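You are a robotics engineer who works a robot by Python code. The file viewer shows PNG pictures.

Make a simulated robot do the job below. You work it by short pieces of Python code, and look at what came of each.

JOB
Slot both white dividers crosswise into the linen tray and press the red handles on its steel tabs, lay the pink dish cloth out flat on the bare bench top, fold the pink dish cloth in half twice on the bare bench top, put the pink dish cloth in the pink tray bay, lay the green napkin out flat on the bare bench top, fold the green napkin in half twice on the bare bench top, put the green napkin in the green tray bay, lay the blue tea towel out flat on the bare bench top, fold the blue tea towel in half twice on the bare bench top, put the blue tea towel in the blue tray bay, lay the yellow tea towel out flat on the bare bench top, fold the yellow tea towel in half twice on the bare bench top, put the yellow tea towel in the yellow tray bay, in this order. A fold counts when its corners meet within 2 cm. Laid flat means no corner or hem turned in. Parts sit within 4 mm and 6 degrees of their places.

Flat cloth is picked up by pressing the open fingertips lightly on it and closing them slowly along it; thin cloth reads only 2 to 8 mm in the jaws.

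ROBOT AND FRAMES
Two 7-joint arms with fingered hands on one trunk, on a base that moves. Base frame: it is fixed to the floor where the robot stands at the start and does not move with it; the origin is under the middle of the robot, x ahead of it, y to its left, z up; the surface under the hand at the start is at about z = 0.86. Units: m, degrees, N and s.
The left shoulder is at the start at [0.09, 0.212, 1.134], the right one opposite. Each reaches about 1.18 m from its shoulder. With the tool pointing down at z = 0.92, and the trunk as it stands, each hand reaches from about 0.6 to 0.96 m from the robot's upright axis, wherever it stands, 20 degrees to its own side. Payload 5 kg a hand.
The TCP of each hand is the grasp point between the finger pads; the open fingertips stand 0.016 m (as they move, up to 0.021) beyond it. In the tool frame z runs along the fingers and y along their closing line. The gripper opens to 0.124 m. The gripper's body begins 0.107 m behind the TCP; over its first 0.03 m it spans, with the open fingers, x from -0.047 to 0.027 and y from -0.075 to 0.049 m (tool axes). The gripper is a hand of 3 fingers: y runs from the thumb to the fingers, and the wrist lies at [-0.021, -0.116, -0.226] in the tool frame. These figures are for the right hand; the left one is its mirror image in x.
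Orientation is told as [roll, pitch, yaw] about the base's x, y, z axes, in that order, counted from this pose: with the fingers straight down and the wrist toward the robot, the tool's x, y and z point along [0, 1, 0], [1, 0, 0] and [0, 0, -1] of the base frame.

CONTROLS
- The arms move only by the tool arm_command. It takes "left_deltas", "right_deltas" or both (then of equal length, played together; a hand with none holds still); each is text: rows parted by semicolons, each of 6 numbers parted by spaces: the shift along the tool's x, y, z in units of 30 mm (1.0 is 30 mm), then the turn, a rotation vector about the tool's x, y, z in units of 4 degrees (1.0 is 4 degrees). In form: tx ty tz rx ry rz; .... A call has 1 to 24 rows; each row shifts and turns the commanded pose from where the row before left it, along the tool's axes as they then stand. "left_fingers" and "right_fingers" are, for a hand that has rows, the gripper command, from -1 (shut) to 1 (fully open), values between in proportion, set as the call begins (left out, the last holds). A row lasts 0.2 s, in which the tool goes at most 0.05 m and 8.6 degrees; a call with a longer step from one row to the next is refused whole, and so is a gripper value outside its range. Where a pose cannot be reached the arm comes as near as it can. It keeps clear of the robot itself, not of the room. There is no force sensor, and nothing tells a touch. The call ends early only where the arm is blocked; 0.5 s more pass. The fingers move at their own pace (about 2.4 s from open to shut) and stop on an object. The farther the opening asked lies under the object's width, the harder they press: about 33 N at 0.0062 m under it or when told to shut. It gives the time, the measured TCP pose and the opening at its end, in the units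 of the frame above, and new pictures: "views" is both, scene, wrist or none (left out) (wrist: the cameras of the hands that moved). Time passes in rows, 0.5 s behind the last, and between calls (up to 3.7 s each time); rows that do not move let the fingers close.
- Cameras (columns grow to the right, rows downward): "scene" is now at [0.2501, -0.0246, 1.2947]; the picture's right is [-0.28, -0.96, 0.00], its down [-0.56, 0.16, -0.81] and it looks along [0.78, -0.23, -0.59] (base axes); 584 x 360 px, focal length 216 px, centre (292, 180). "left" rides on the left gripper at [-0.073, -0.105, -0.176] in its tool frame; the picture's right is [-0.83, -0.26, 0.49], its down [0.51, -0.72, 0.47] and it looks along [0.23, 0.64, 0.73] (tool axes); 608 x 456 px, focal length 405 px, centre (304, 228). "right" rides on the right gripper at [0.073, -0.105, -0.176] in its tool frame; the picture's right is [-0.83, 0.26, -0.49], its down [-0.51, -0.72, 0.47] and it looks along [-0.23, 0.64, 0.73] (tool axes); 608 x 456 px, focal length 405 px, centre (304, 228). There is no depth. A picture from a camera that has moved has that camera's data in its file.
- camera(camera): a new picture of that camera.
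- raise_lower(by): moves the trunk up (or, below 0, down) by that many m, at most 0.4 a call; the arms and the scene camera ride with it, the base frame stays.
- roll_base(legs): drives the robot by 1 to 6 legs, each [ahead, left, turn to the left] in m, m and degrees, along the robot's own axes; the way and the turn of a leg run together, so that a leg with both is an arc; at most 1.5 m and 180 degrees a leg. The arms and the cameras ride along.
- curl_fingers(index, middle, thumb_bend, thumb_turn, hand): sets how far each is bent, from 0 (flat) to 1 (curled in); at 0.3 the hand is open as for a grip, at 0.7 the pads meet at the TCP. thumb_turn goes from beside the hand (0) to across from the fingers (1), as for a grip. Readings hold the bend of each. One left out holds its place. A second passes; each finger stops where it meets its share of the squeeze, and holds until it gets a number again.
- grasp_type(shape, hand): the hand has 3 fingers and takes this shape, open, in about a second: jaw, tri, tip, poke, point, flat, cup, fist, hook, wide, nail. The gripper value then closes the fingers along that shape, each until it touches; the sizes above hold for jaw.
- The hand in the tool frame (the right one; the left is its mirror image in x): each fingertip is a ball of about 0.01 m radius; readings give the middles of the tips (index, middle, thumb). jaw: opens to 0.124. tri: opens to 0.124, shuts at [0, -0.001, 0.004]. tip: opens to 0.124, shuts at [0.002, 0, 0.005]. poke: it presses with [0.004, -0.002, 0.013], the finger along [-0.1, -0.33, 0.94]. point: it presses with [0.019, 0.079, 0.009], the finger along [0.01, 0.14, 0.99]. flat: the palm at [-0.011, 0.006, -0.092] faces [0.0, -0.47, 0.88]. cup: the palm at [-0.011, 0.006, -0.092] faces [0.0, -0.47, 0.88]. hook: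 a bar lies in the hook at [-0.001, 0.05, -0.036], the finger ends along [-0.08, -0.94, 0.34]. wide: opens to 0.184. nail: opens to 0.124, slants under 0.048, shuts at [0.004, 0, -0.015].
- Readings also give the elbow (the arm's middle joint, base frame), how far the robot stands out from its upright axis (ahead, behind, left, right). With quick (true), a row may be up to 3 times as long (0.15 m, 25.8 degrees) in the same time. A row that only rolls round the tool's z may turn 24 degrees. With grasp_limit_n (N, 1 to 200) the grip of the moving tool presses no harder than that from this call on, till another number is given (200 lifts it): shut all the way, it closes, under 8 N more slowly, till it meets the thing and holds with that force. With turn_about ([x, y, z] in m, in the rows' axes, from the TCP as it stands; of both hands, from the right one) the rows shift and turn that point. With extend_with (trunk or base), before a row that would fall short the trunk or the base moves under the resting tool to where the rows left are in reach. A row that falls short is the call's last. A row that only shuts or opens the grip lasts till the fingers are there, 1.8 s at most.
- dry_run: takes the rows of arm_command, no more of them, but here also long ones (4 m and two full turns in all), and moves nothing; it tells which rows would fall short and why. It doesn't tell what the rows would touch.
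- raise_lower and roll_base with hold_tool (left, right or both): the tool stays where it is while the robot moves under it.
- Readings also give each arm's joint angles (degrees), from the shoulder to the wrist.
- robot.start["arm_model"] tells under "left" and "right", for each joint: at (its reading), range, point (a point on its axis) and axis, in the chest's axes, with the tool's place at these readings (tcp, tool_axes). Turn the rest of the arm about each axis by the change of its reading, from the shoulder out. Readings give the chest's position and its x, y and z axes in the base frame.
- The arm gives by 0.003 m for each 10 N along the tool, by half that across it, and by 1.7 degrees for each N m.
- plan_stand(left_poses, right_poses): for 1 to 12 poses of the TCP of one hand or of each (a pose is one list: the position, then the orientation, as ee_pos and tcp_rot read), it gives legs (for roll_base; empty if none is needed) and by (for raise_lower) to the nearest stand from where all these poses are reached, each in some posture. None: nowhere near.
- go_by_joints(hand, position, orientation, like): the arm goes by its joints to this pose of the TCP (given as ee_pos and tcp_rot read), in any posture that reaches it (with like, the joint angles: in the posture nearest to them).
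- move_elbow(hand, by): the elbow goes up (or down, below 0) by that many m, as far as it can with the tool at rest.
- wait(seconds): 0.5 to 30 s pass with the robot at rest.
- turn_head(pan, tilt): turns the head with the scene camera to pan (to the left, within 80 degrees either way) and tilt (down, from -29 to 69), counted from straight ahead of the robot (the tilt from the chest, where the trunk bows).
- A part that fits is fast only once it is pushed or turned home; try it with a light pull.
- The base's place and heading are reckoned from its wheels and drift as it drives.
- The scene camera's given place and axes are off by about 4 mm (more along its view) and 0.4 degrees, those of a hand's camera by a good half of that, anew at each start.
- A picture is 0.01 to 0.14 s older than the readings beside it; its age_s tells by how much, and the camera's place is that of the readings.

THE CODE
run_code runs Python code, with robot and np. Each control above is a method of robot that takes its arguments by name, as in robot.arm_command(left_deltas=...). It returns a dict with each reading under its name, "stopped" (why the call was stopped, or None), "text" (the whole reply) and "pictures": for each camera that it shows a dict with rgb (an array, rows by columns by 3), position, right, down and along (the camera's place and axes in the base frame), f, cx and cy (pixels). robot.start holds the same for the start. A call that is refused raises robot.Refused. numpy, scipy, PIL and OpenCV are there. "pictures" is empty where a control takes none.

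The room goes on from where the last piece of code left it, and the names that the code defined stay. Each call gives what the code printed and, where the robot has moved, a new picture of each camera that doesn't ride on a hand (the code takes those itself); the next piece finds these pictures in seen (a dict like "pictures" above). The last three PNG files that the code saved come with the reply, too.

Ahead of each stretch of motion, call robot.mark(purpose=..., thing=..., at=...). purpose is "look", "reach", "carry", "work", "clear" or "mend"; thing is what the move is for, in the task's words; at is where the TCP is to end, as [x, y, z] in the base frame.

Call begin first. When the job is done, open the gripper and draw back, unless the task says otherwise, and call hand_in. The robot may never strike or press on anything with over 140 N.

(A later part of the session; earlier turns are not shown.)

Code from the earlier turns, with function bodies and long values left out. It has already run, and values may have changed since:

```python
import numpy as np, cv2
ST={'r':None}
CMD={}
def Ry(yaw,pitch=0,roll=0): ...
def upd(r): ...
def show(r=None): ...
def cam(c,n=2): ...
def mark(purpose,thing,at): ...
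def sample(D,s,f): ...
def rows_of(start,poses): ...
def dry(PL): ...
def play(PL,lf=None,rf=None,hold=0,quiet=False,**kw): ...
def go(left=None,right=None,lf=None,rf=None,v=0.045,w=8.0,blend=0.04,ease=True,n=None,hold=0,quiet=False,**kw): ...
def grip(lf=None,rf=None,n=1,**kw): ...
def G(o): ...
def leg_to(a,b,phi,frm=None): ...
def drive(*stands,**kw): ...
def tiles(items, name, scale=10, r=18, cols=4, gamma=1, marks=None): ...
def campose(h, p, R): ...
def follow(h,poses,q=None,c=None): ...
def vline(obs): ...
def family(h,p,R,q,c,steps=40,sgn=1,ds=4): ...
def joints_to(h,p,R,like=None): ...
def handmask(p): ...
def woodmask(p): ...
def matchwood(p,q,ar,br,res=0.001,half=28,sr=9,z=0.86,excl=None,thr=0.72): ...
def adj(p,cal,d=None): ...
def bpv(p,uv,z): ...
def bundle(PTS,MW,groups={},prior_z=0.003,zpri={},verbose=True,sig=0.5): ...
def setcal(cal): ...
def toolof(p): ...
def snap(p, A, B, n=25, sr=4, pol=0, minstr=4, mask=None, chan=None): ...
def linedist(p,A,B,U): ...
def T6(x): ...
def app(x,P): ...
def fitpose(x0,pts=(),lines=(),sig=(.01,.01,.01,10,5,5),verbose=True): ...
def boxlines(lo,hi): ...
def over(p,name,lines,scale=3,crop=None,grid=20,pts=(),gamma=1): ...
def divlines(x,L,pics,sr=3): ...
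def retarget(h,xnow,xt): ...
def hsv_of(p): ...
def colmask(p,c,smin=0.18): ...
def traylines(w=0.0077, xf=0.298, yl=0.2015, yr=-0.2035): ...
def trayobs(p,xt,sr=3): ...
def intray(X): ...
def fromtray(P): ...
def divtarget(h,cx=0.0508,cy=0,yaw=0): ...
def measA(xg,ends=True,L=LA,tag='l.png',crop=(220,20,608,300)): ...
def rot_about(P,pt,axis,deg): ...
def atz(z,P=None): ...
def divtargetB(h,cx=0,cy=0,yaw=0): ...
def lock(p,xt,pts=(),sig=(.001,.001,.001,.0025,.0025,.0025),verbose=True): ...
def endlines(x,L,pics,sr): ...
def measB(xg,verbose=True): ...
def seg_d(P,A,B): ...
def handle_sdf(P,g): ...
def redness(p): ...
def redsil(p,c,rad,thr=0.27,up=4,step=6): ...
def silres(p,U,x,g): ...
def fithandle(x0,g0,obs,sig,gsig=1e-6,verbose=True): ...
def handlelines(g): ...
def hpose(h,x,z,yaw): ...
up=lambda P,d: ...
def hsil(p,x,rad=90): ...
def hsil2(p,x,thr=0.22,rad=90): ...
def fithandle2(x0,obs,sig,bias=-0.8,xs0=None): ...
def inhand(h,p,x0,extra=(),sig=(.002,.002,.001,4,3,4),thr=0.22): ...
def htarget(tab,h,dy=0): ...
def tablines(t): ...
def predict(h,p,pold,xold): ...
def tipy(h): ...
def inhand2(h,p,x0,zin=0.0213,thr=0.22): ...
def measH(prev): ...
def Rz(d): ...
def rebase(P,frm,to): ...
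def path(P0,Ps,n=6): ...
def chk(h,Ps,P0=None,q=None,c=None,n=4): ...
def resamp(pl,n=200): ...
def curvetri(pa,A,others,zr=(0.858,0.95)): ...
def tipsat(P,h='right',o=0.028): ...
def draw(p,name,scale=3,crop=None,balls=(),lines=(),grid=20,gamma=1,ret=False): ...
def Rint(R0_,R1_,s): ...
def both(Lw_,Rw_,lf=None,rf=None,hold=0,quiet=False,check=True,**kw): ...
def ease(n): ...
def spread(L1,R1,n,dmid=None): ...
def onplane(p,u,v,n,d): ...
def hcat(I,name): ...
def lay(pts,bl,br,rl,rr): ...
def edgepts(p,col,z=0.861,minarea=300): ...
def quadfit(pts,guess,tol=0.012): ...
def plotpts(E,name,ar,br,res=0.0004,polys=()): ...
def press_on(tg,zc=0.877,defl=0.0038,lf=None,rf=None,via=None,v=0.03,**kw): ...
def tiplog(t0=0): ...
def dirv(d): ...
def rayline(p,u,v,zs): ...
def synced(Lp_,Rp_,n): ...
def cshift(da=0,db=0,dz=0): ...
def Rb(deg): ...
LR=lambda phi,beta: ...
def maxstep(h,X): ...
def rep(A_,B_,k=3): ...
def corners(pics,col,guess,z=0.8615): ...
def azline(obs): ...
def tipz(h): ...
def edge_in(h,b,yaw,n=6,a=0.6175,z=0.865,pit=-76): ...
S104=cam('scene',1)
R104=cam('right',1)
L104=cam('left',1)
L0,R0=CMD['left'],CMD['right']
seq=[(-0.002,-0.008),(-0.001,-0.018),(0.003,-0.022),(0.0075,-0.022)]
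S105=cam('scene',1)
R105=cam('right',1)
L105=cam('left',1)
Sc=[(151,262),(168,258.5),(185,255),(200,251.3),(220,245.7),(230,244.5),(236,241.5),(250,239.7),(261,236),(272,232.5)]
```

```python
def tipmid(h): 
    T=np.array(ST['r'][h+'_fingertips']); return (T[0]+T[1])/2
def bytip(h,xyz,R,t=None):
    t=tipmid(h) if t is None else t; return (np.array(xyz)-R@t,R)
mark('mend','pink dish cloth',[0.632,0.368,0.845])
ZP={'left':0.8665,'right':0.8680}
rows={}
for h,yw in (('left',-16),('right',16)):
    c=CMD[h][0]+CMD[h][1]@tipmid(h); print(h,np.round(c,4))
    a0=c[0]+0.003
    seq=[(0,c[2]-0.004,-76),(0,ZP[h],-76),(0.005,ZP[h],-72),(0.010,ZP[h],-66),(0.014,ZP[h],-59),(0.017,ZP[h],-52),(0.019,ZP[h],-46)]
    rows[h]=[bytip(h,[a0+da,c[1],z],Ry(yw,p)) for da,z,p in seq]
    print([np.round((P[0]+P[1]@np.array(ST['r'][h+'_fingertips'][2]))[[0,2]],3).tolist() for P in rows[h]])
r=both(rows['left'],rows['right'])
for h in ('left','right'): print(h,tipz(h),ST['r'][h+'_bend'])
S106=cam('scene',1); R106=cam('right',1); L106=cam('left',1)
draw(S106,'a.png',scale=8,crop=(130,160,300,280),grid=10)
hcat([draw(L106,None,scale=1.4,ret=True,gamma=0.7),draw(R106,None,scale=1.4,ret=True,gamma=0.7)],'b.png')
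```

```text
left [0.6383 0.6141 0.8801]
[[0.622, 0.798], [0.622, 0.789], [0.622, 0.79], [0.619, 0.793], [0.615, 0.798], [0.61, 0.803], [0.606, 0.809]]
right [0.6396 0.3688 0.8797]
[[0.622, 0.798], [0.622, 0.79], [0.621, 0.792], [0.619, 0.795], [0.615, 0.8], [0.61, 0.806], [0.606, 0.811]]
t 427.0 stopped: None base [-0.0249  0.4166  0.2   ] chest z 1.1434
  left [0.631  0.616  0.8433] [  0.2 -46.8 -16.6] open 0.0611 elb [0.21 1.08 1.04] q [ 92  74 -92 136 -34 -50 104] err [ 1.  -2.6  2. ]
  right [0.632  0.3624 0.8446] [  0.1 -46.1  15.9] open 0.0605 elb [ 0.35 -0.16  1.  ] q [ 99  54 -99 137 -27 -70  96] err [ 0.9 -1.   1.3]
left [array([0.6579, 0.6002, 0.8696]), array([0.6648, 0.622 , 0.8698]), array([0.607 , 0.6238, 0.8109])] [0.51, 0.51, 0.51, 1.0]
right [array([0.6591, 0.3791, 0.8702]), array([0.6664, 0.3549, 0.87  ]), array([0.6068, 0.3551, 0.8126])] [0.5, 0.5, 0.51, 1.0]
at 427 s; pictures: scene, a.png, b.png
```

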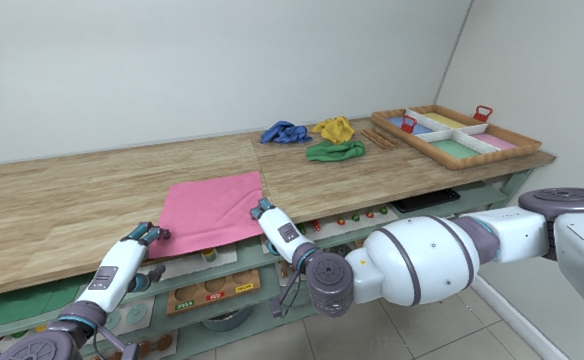

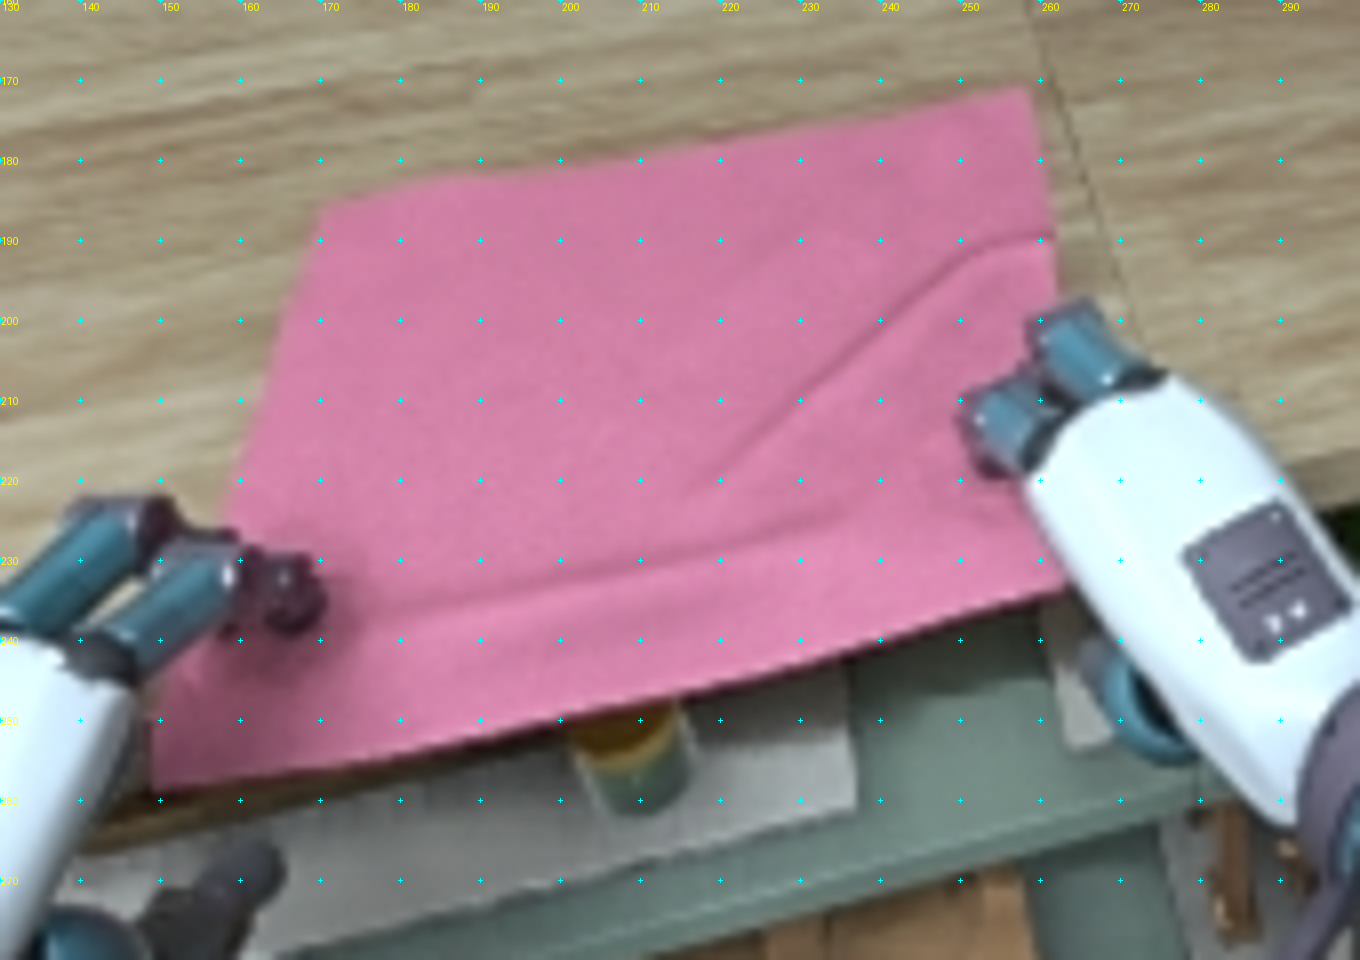

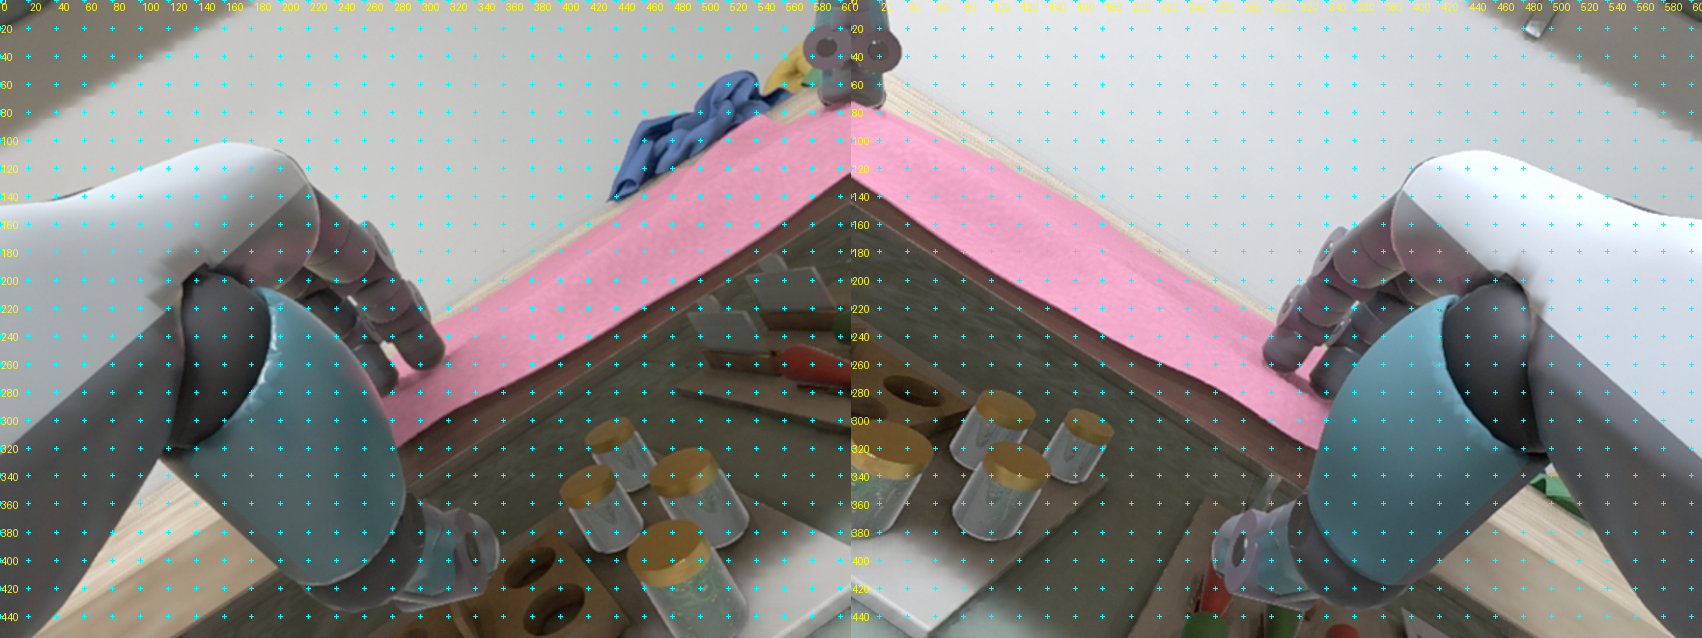

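```python
Sc=[(149,259),(168,257),(185,254),(200,250),(220,245.5),(236,241),(250,236),(262,233),(272,230)]
curvetri(L106,[(285,318),(310,300),(350,283),(400,255)],[(S106,Sc)],zr=(0.815,0.87))
curvetri(R106,[(333,320),(300,302),(260,276),(200,247)],[(S106,Sc)],zr=(0.815,0.87))
mark('reach','pink dish cloth',list(CMD['left'][0]))
for h in ('left','right'):
    upd(robot.curl_fingers(thumb_bend=0.635,hand=h))
show()
for h in ('left','right'): print(h,tipz(h),ST['r'][h+'_bend'])
R107=cam('right',1); L107=cam('left',1)
hcat([draw(L107,None,scale=3,crop=(220,200,460,440),ret=True,gamma=0.7),draw(R107,None,scale=3,crop=(150,200,390,440),ret=True,gamma=0.7)],'b.png')
```

```text
(285, 318) [0.611 0.623 0.851] 0.6
(310, 300) [0.607 0.609 0.852] 0.7
(350, 283) [0.608 0.589 0.849] 0.9
(400, 255) [0.605 0.563 0.848] 0.9
(333, 320) [0.615 0.352 0.851] 0.9
(300, 302) [0.614 0.37  0.85 ] 0.8
(260, 276) [0.613 0.393 0.85 ] 0.7
(200, 247) [0.611 0.425 0.847] 0.4
t 429.2 stopped: None base [-0.0249  0.4166  0.2   ] chest z 1.1434
  left [0.6302 0.6168 0.8434] [  0.3 -46.9 -16.6] open 0.0463 elb [0.21 1.08 1.04] q [ 92  74 -92 136 -34 -50 104] err [ 0.3 -1.8  2.1]
  right [0.6323 0.3624 0.8449] [  0.1 -46.2  15.9] open 0.0488 elb [ 0.35 -0.16  1.  ] q [ 99  54 -99 137 -27 -70  96] err [ 1.1 -1.1  1.6]
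left [array([0.6564, 0.6002, 0.8692]), array([0.6638, 0.6218, 0.8691]), array([0.6176, 0.6173, 0.8248])] [0.51, 0.5, 0.63, 1.0]
right [array([0.6593, 0.379 , 0.8706]), array([0.6663, 0.3561, 0.87  ]), array([0.6178, 0.3609, 0.8252])] [0.51, 0.51, 0.56, 1.0]
at 429 s; pictures: scene, b.png
```

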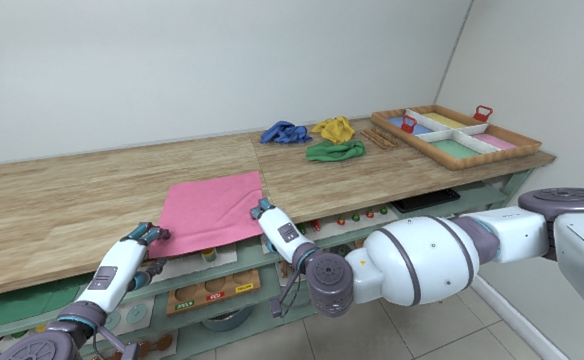

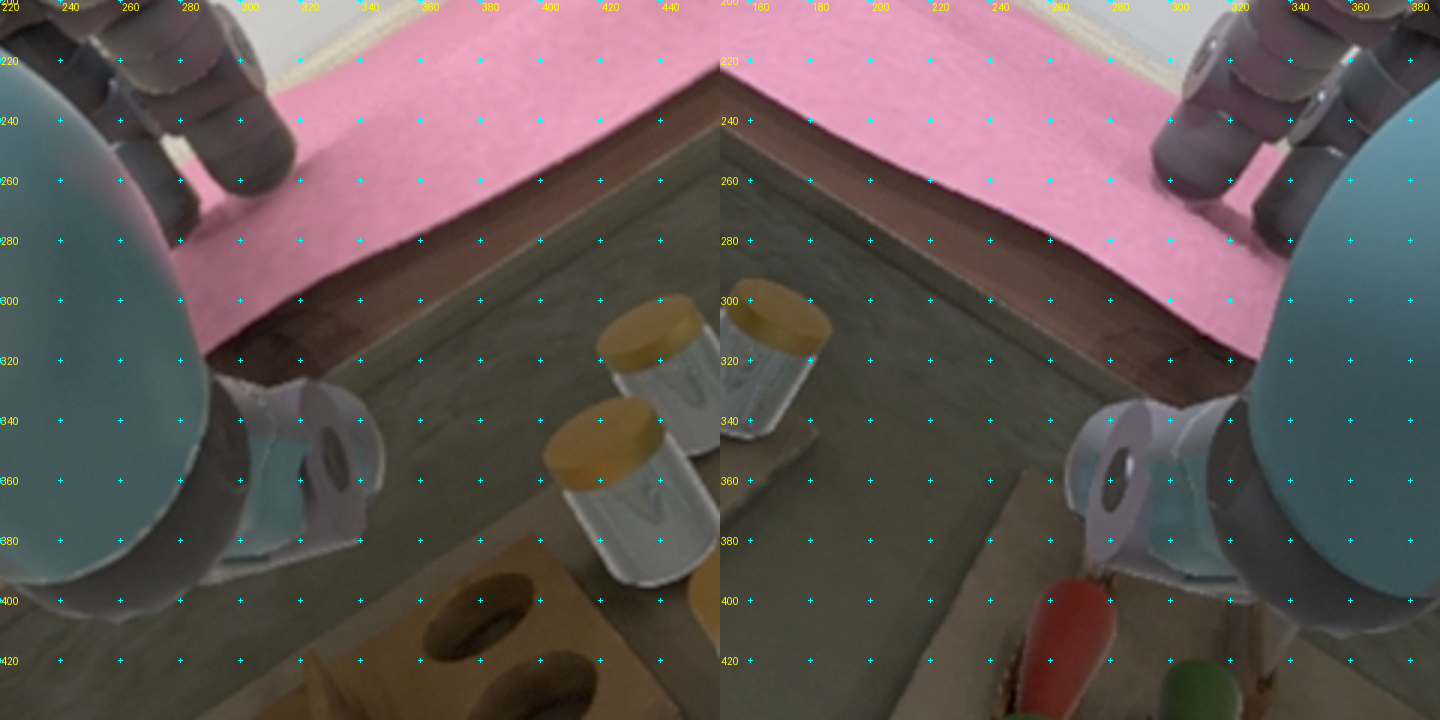

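```python
mark('reach','pink dish cloth',[0.634,0.365,0.880])
L0,R0=CMD['left'],CMD['right']
seq=[(0.0015,0.010),(0.002,0.024),(0.002,0.035)]
r=both([(L0[0]+[da+0.001,-0.001,dz_+0.002],L0[1]) for da,dz_ in seq],[(R0[0]+[da,0.001,dz_],R0[1]) for da,dz_ in seq])
for h in ('left','right'): print(h,tipz(h),ST['r'][h+'_bend'])
S108=cam('scene',1); R108=cam('right',1); L108=cam('left',1)
draw(S108,'a.png',scale=8,crop=(130,160,300,280),grid=10)
hcat([draw(L108,None,scale=3,crop=(220,200,460,440),ret=True,gamma=0.7),draw(R108,None,scale=3,crop=(150,200,390,440),ret=True,gamma=0.7)],'b.png')
```

```text
t 430.3 stopped: None base [-0.0249  0.4166  0.2   ] chest z 1.1445
  left [0.6349 0.6173 0.8764] [  0.2 -46.1 -16.5] open 0.0439 elb [0.21 1.08 1.06] q [ 95  75 -90 138 -27 -49 100] err [ 1.9 -0.3 -1.9]
  right [0.6335 0.3636 0.878 ] [  0.  -46.   15.6] open 0.0461 elb [ 0.35 -0.16  1.01] q [102  54 -97 139 -22 -71  94] err [ 0.3 -0.8 -0.3]
left [array([0.6597, 0.6013, 0.8993]), array([0.667 , 0.6239, 0.8994]), array([0.622 , 0.6178, 0.858 ])] [0.53, 0.52, 0.63, 1.0]
right [array([0.66  , 0.3802, 0.903 ]), array([0.6664, 0.3558, 0.9024]), array([0.62  , 0.3628, 0.8602])] [0.51, 0.52, 0.57, 1.0]
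at 431 s; pictures: scene, a.png, b.png
```

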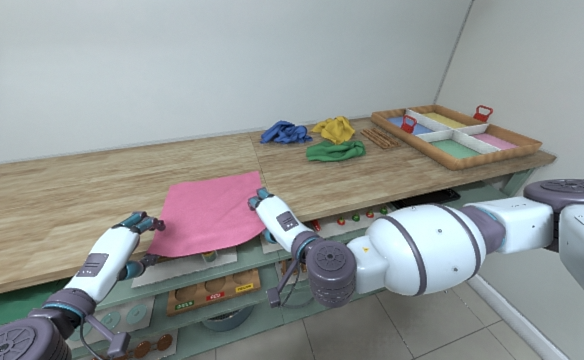

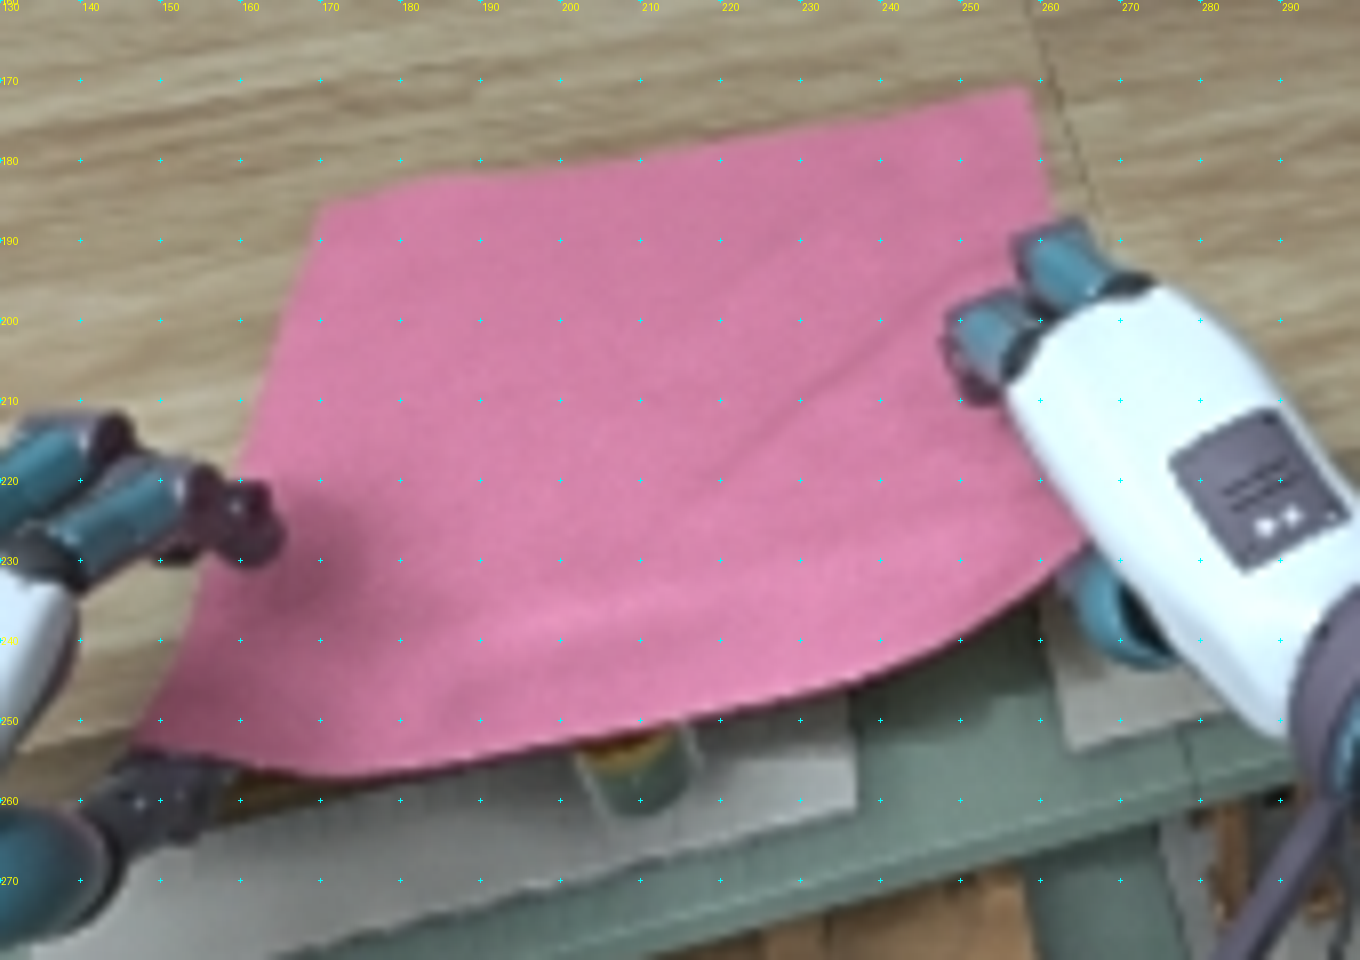

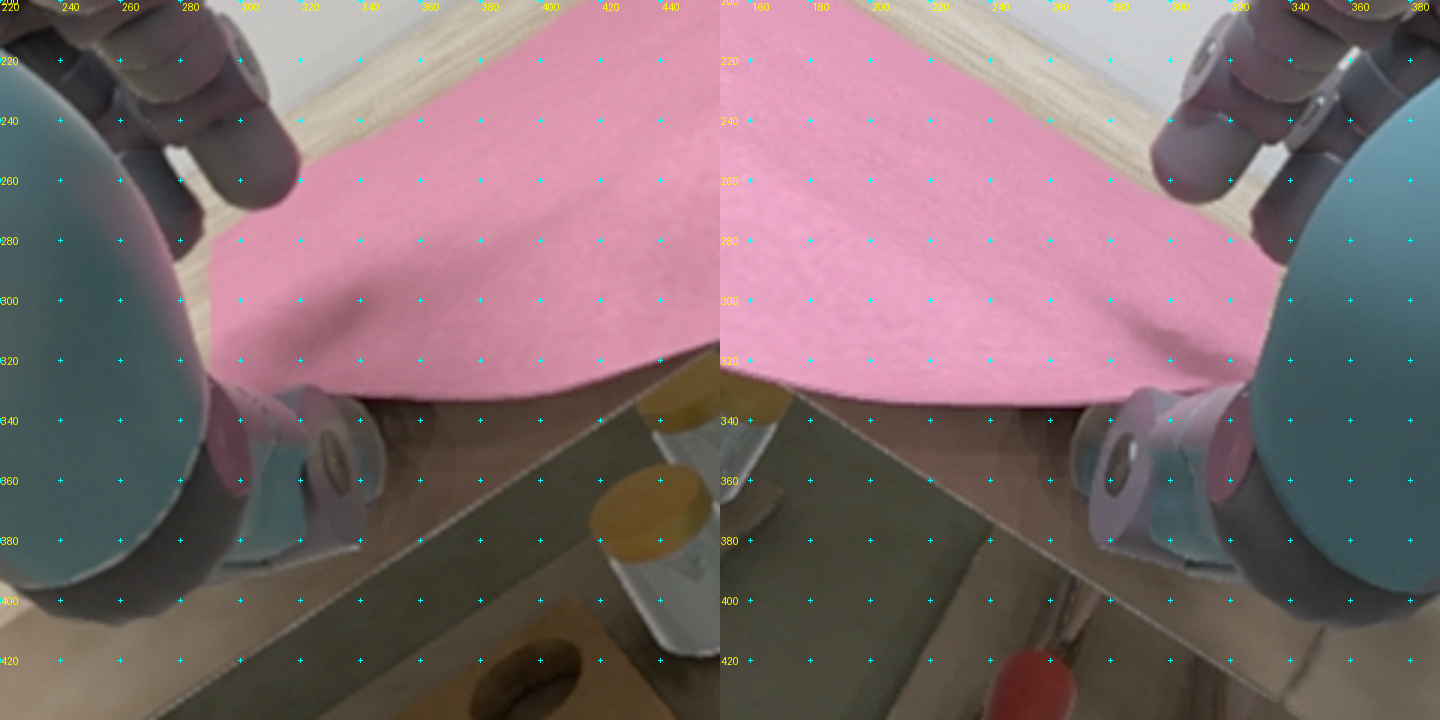

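```python
L0,R0=CMD['left'],CMD['right']
seq=[(-0.001,0.005),(-0.001,0.007)]
r=both([(L0[0]+[da,-0.002,dz_+0.001],L0[1]) for da,dz_ in seq],[(R0[0]+[da,0.002,dz_],R0[1]) for da,dz_ in seq],lf=-1,rf=-1,hold=6,grasp_limit_n=9)
for h in ('left','right'): print(h,tipz(h),ST['r'][h+'_bend'])
S109=cam('scene',1); R109=cam('right',1); L109=cam('left',1)
draw(S109,'a.png',scale=8,crop=(130,160,300,280),grid=10)
hcat([draw(L109,None,scale=3,crop=(220,200,460,440),ret=True,gamma=0.7),draw(R109,None,scale=3,crop=(150,200,390,440),ret=True,gamma=0.7)],'b.png')
```

```text
t 432.6 stopped: None base [-0.0249  0.4166  0.2   ] chest z 1.1446
  left [0.6344 0.6169 0.8852] [  0.1 -46.2 -16.5] open 0.0 elb [0.2  1.09 1.06] q [ 96  75 -89 139 -26 -50  99] err [ 2.5  1.3 -1.1]
  right [0.6333 0.3661 0.8845] [  0.1 -46.   15.6] open 0.0124 elb [ 0.36 -0.16  1.02] q [102  54 -96 139 -21 -71  94] err [ 1.2 -0.4 -0.8]
left [array([0.641 , 0.6061, 0.887 ]), array([0.647 , 0.6303, 0.8843]), array([0.6321, 0.6184, 0.8747])] [0.67, 0.71, 0.7, 1.0]
right [array([0.6414, 0.3754, 0.887 ]), array([0.6471, 0.3541, 0.8873]), array([0.6181, 0.362 , 0.8637])] [0.69, 0.7, 0.6, 1.0]
at 434 s; pictures: scene, a.png, b.png
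```

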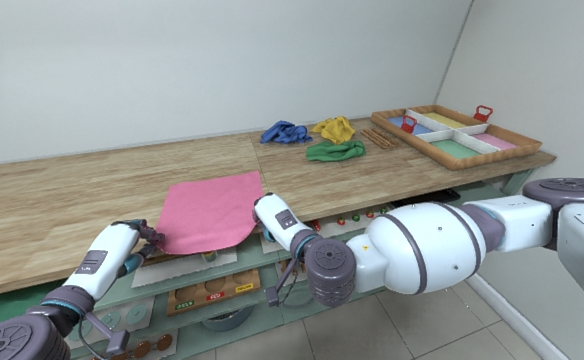

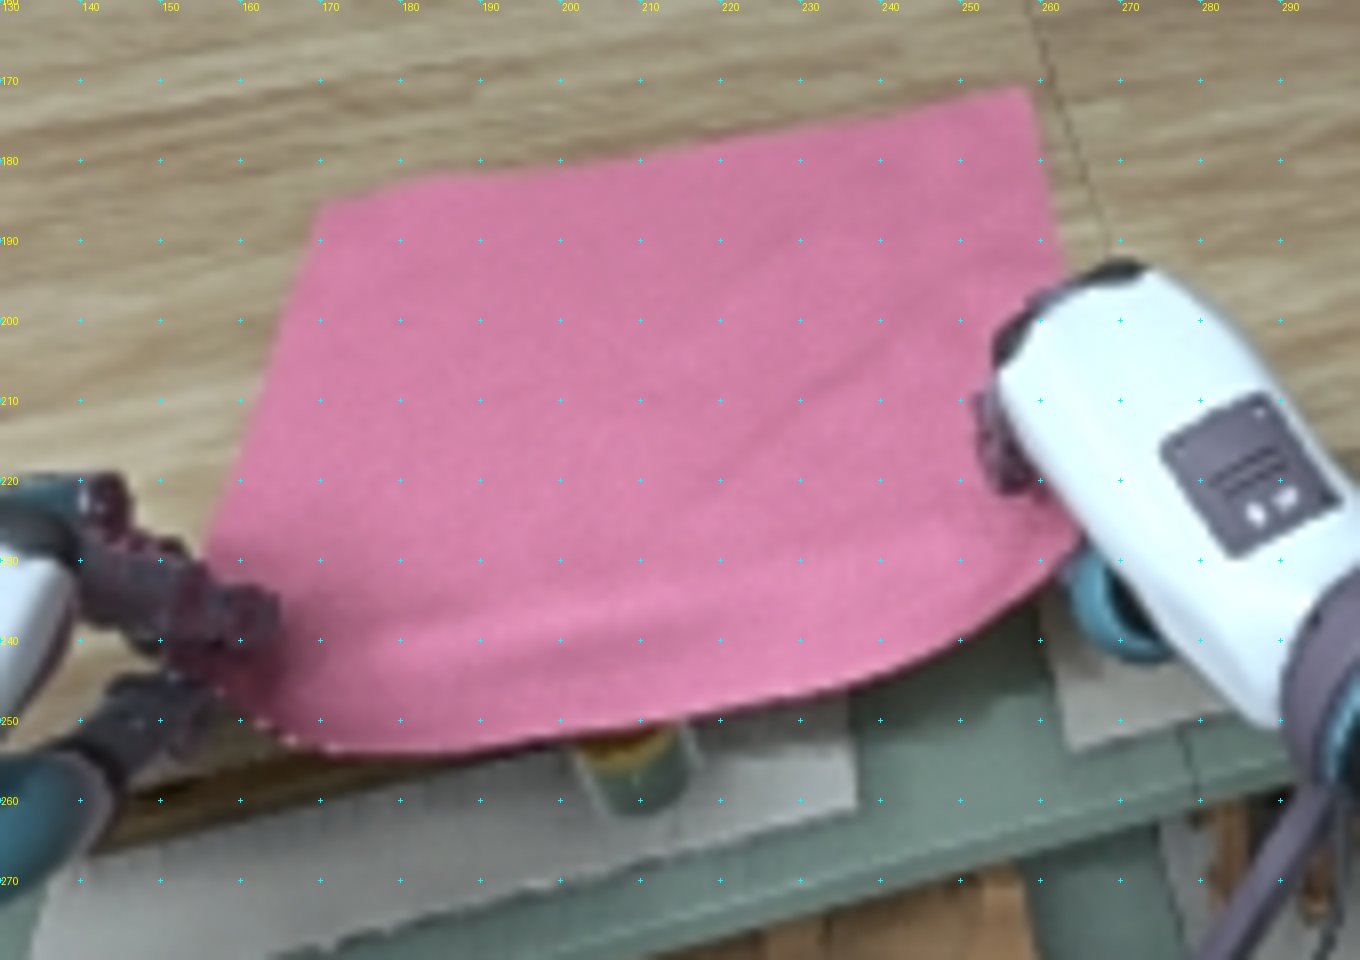

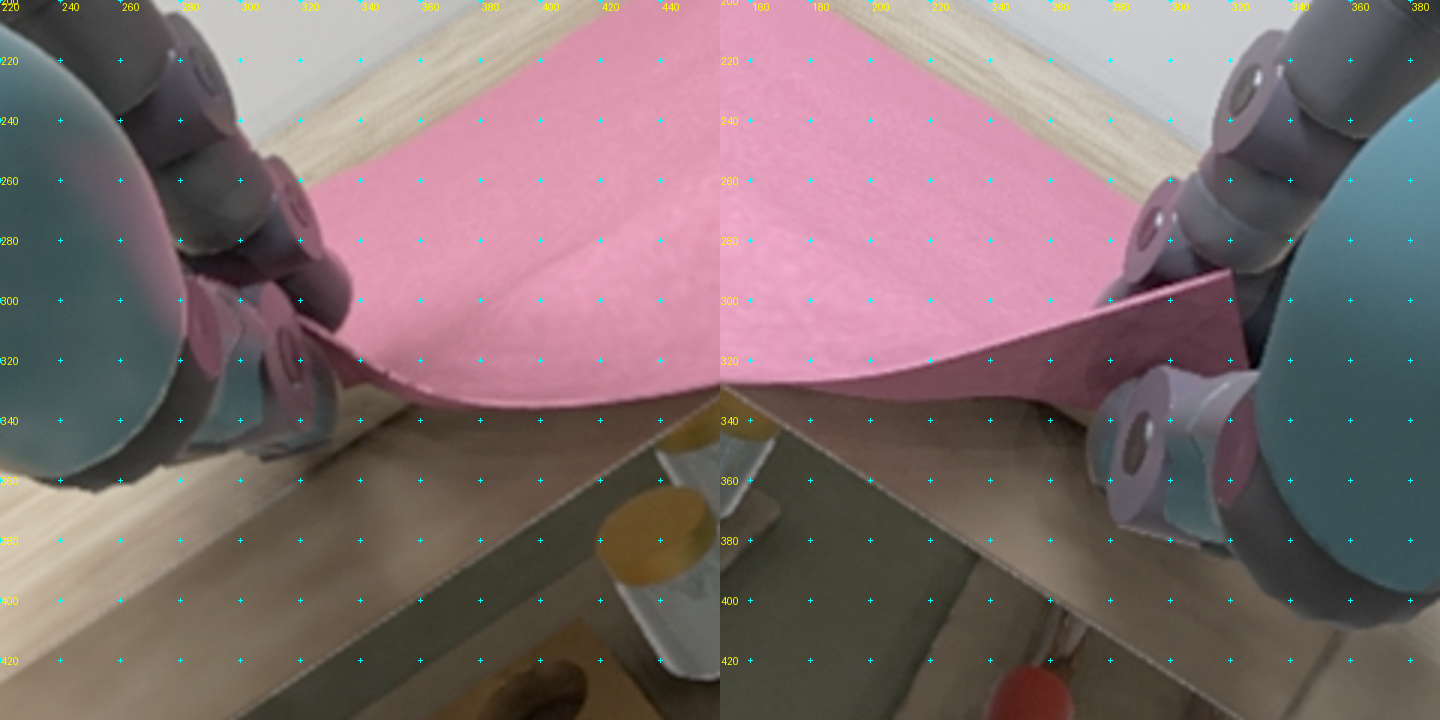

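```python
R0=CMD['right']
r=both(None,[(R0[0]+[0,0,0.003],R0[1])],rf=-1,hold=3,grasp_limit_n=12)
print(tipz('right'),ST['r']['right_bend'])
R110=cam('right',1)
draw(R110,'b.png',scale=3,crop=(150,200,390,440),gamma=0.7)
```

```text
t 434.6 stopped: None base [-0.0248  0.4166  0.2   ] chest z 1.1446
  left [0.6344 0.6169 0.8852] [  0.1 -46.2 -16.5] open 0.0 elb [0.2  1.09 1.06] q [ 96  75 -89 139 -26 -50  99] err [ 2.5  1.3 -1.1]
  right [0.6335 0.3656 0.8877] [  0.1 -46.   15.8] open 0.0003 elb [ 0.36 -0.16  1.02] q [102  54 -96 140 -20 -71  93] err [ 1.3 -0.9 -0.6]
[array([0.6336, 0.3747, 0.8849]), array([0.6413, 0.3517, 0.8858]), array([0.6224, 0.3637, 0.8716])] [0.71, 0.72, 0.65, 1.0]
at 435 s; pictures: scene, b.png
```

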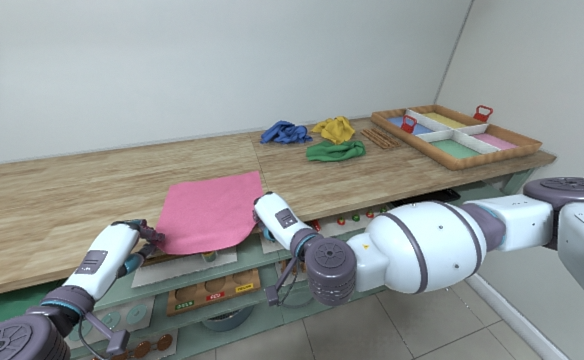

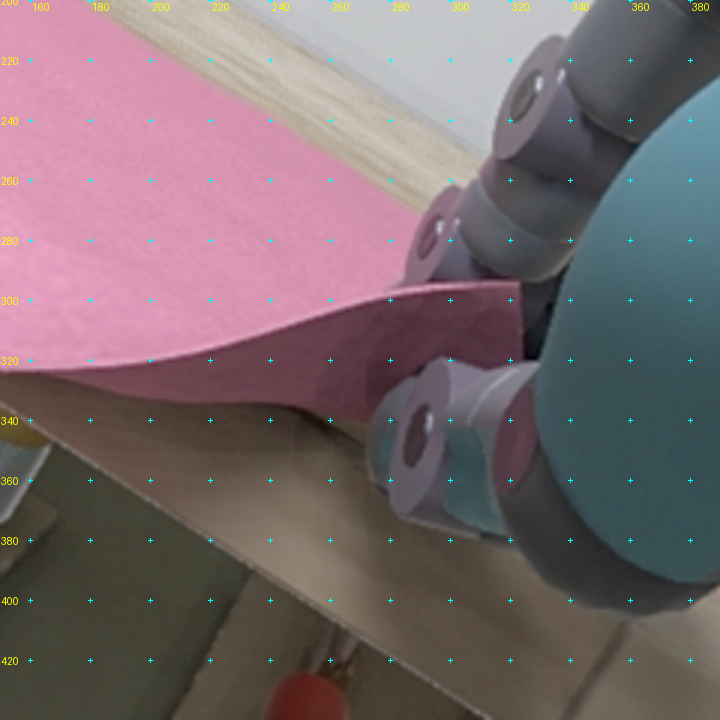

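```python
mark('work','pink dish cloth',[0.86,0.351,0.895])
pts=[(0.672,0.932),(0.742,0.965),(0.808,0.940),(0.850,0.905)]
pit=[-36,-16,4,15]; fr=[0.2,0.5,0.8,1]
Lp=[(np.array([a,0.6156-0.012*f,z]),Ry(-16+6*f,p)) for (a,z),p,f in zip(pts,pit,fr)]
Rp=[(np.array([a+0.002*f,0.3665-0.0145*f,z]),Ry(16-6*f,p)) for (a,z),p,f in zip(pts,pit,fr)]
A_,B_=synced(Lp,Rp,15); rep(A_,B_)
r=both(A_,B_)
S111=cam('scene',1); R111=cam('right',1); L111=cam('left',1)
draw(S111,'a.png',scale=8,crop=(130,140,300,260),grid=10)
hcat([draw(L111,None,scale=1.4,ret=True,gamma=0.8),draw(R111,None,scale=1.4,ret=True,gamma=0.8)],'b.png')
E={'S':edgepts(S111,'pink',0.863),'L':edgepts(L111,'pink',0.863),'R':edgepts(R111,'pink',0.863)}
plotpts(E,'c.png',(0.68,1.0),(0.28,0.70),res=0.0005)
```

```text
left step (np.float64(0.022), np.float64(6.1)) [[98, 75, -89, 139, -19, -50, 96], [109, 72, -87, 137, 6, -51, 82], [122, 64, -88, 126, 41, -56, 63], [127, 53, -90, 107, 64, -64, 49], [127, 44, -91, 91, 76, -70, 39], [126, 40, -92, 83, 79, -72, 35]] e 0.0
right step (np.float64(0.022), np.float64(6.1)) [[104, 54, -95, 139, -16, -71, 92], [113, 53, -92, 136, 5, -70, 86], [123, 48, -90, 125, 36, -68, 74], [128, 41, -90, 106, 60, -69, 59], [127, 33, -91, 89, 73, -72, 48], [126, 30, -91, 81, 77, -74, 43]] e 0.0
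t 438.7 stopped: None base [-0.0248  0.4166  0.2   ] chest z 1.1471
  left [0.8492 0.6012 0.9042] [ -0.1  14.9 -10.2] open 0.0 elb [0.46 0.91 1.15] q [126  40 -92  84  79 -72  36] err [-0.8 -2.4 -0.8]
  right [0.8528 0.3511 0.9053] [-0.2 14.7  9.7] open 0.0003 elb [ 0.5  -0.    1.14] q [125  30 -90  81  76 -74  43] err [ 0.8 -0.9  0.3]
at 439 s; pictures: scene, a.png, b.png, c.png
```

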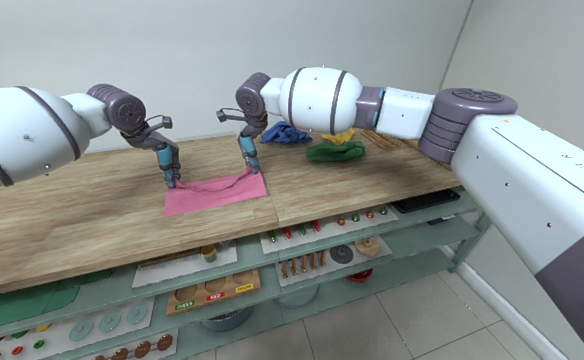

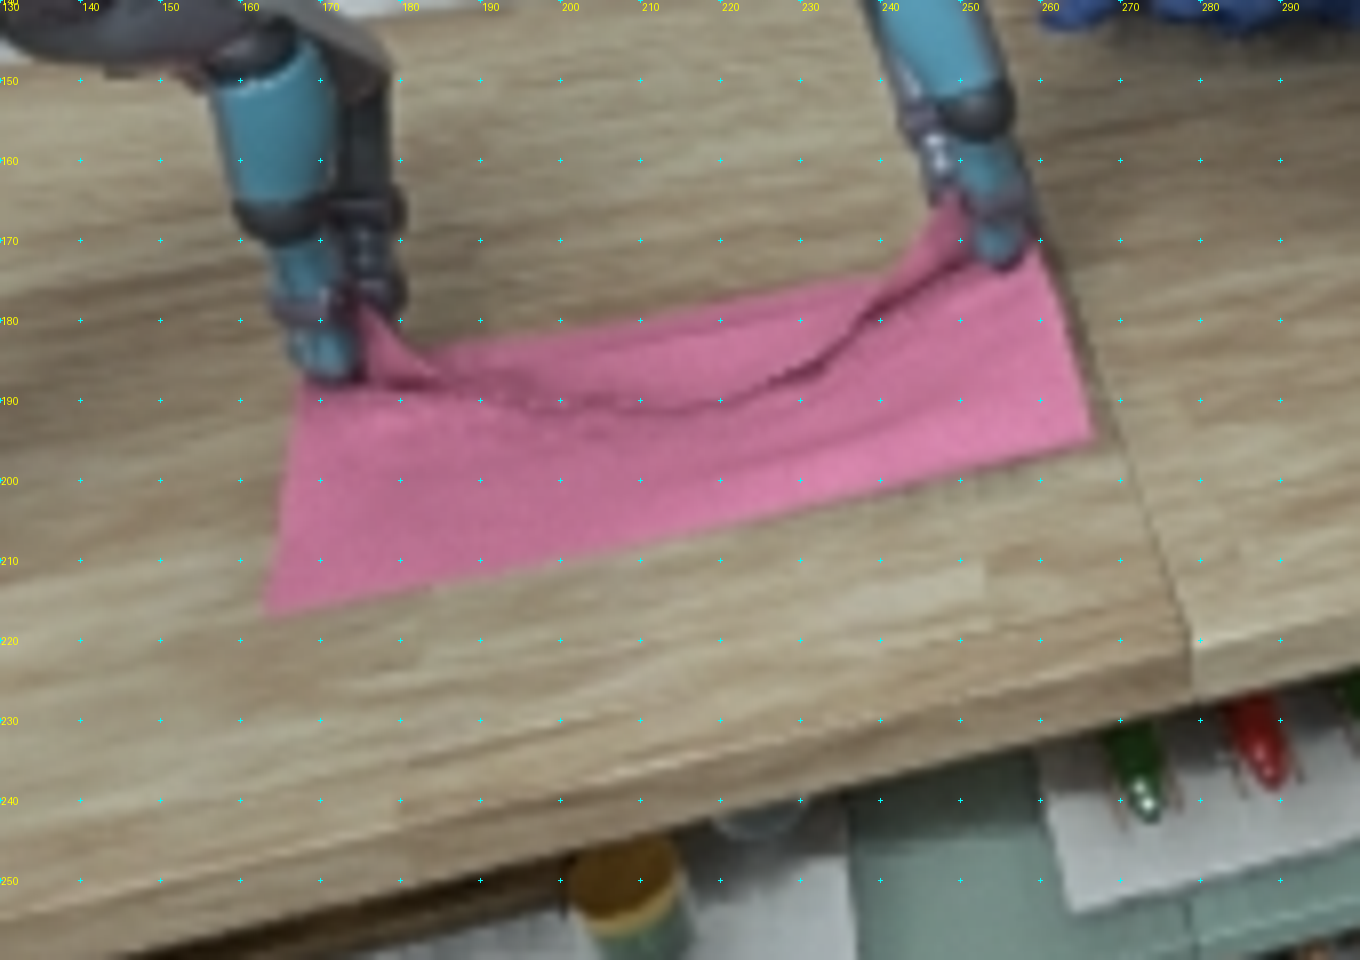

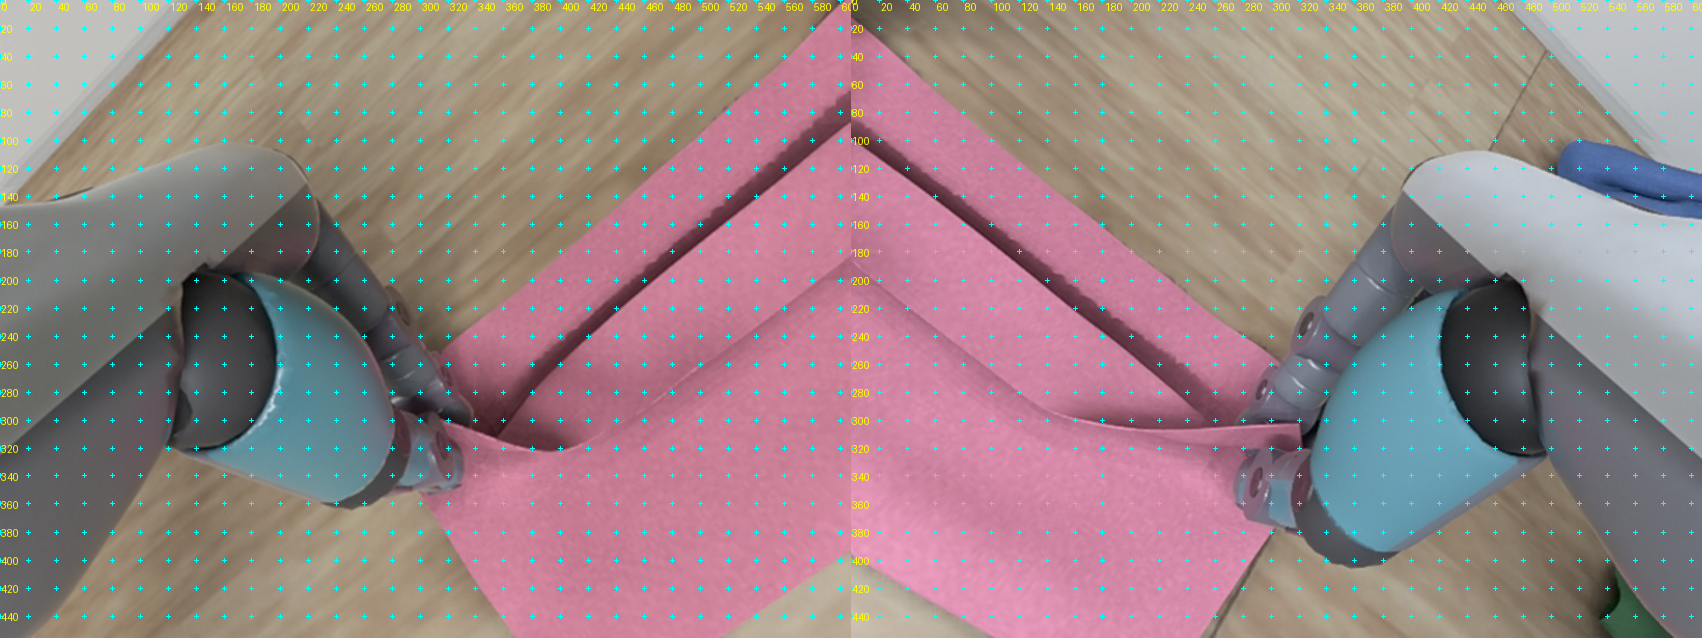

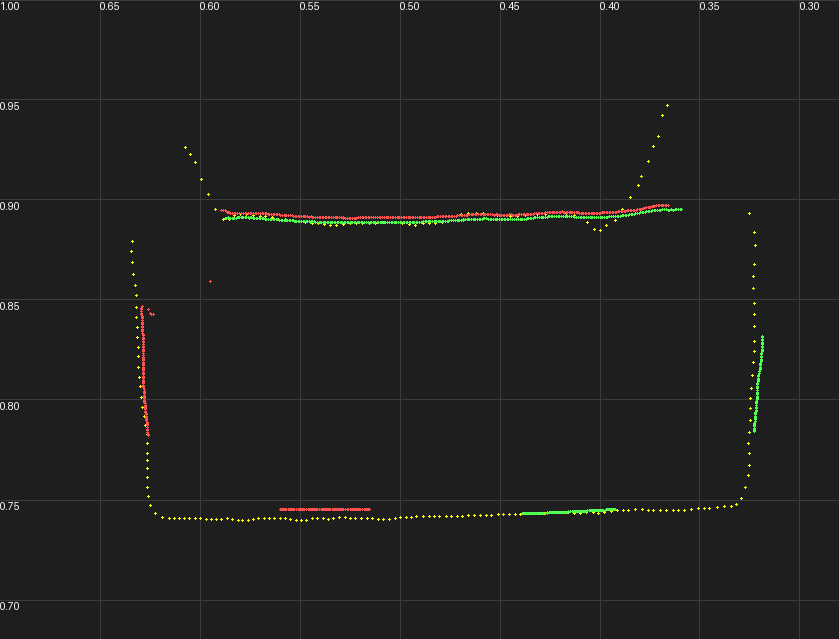

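```python
mark('work','pink dish cloth',[0.858,0.347,0.91])
go(left=[(np.array([0.857,0.610,0.910]),Ry(-10,26,-8))],right=[(np.array([0.860,0.347,0.910]),Ry(10,26,8))],n=4)
S112=cam('scene',1); R112=cam('right',1); L112=cam('left',1)
draw(S112,'a.png',scale=8,crop=(130,140,300,260),grid=10)
hcat([draw(L112,None,scale=1.4,ret=True,gamma=0.8),draw(R112,None,scale=1.4,ret=True,gamma=0.8)],'b.png')
```

```text
t 440.6 stopped: None base [-0.0249  0.4166  0.2   ] chest z 1.1455
  left [0.858  0.6082 0.9086] [ -8.   25.6 -10. ] open 0.0 elb [0.47 0.88 1.14] q [125  36 -89  70  92 -79  29] err [ 1.  -1.8 -1.4]
  right [0.8607 0.3463 0.9105] [ 8.  25.9 10. ] open 0.0003 elb [0.51 0.03 1.14] q [124  27 -87  68  89 -80  36] err [ 0.7 -0.7  0.5]
at 441 s; pictures: scene, a.png, b.png
```

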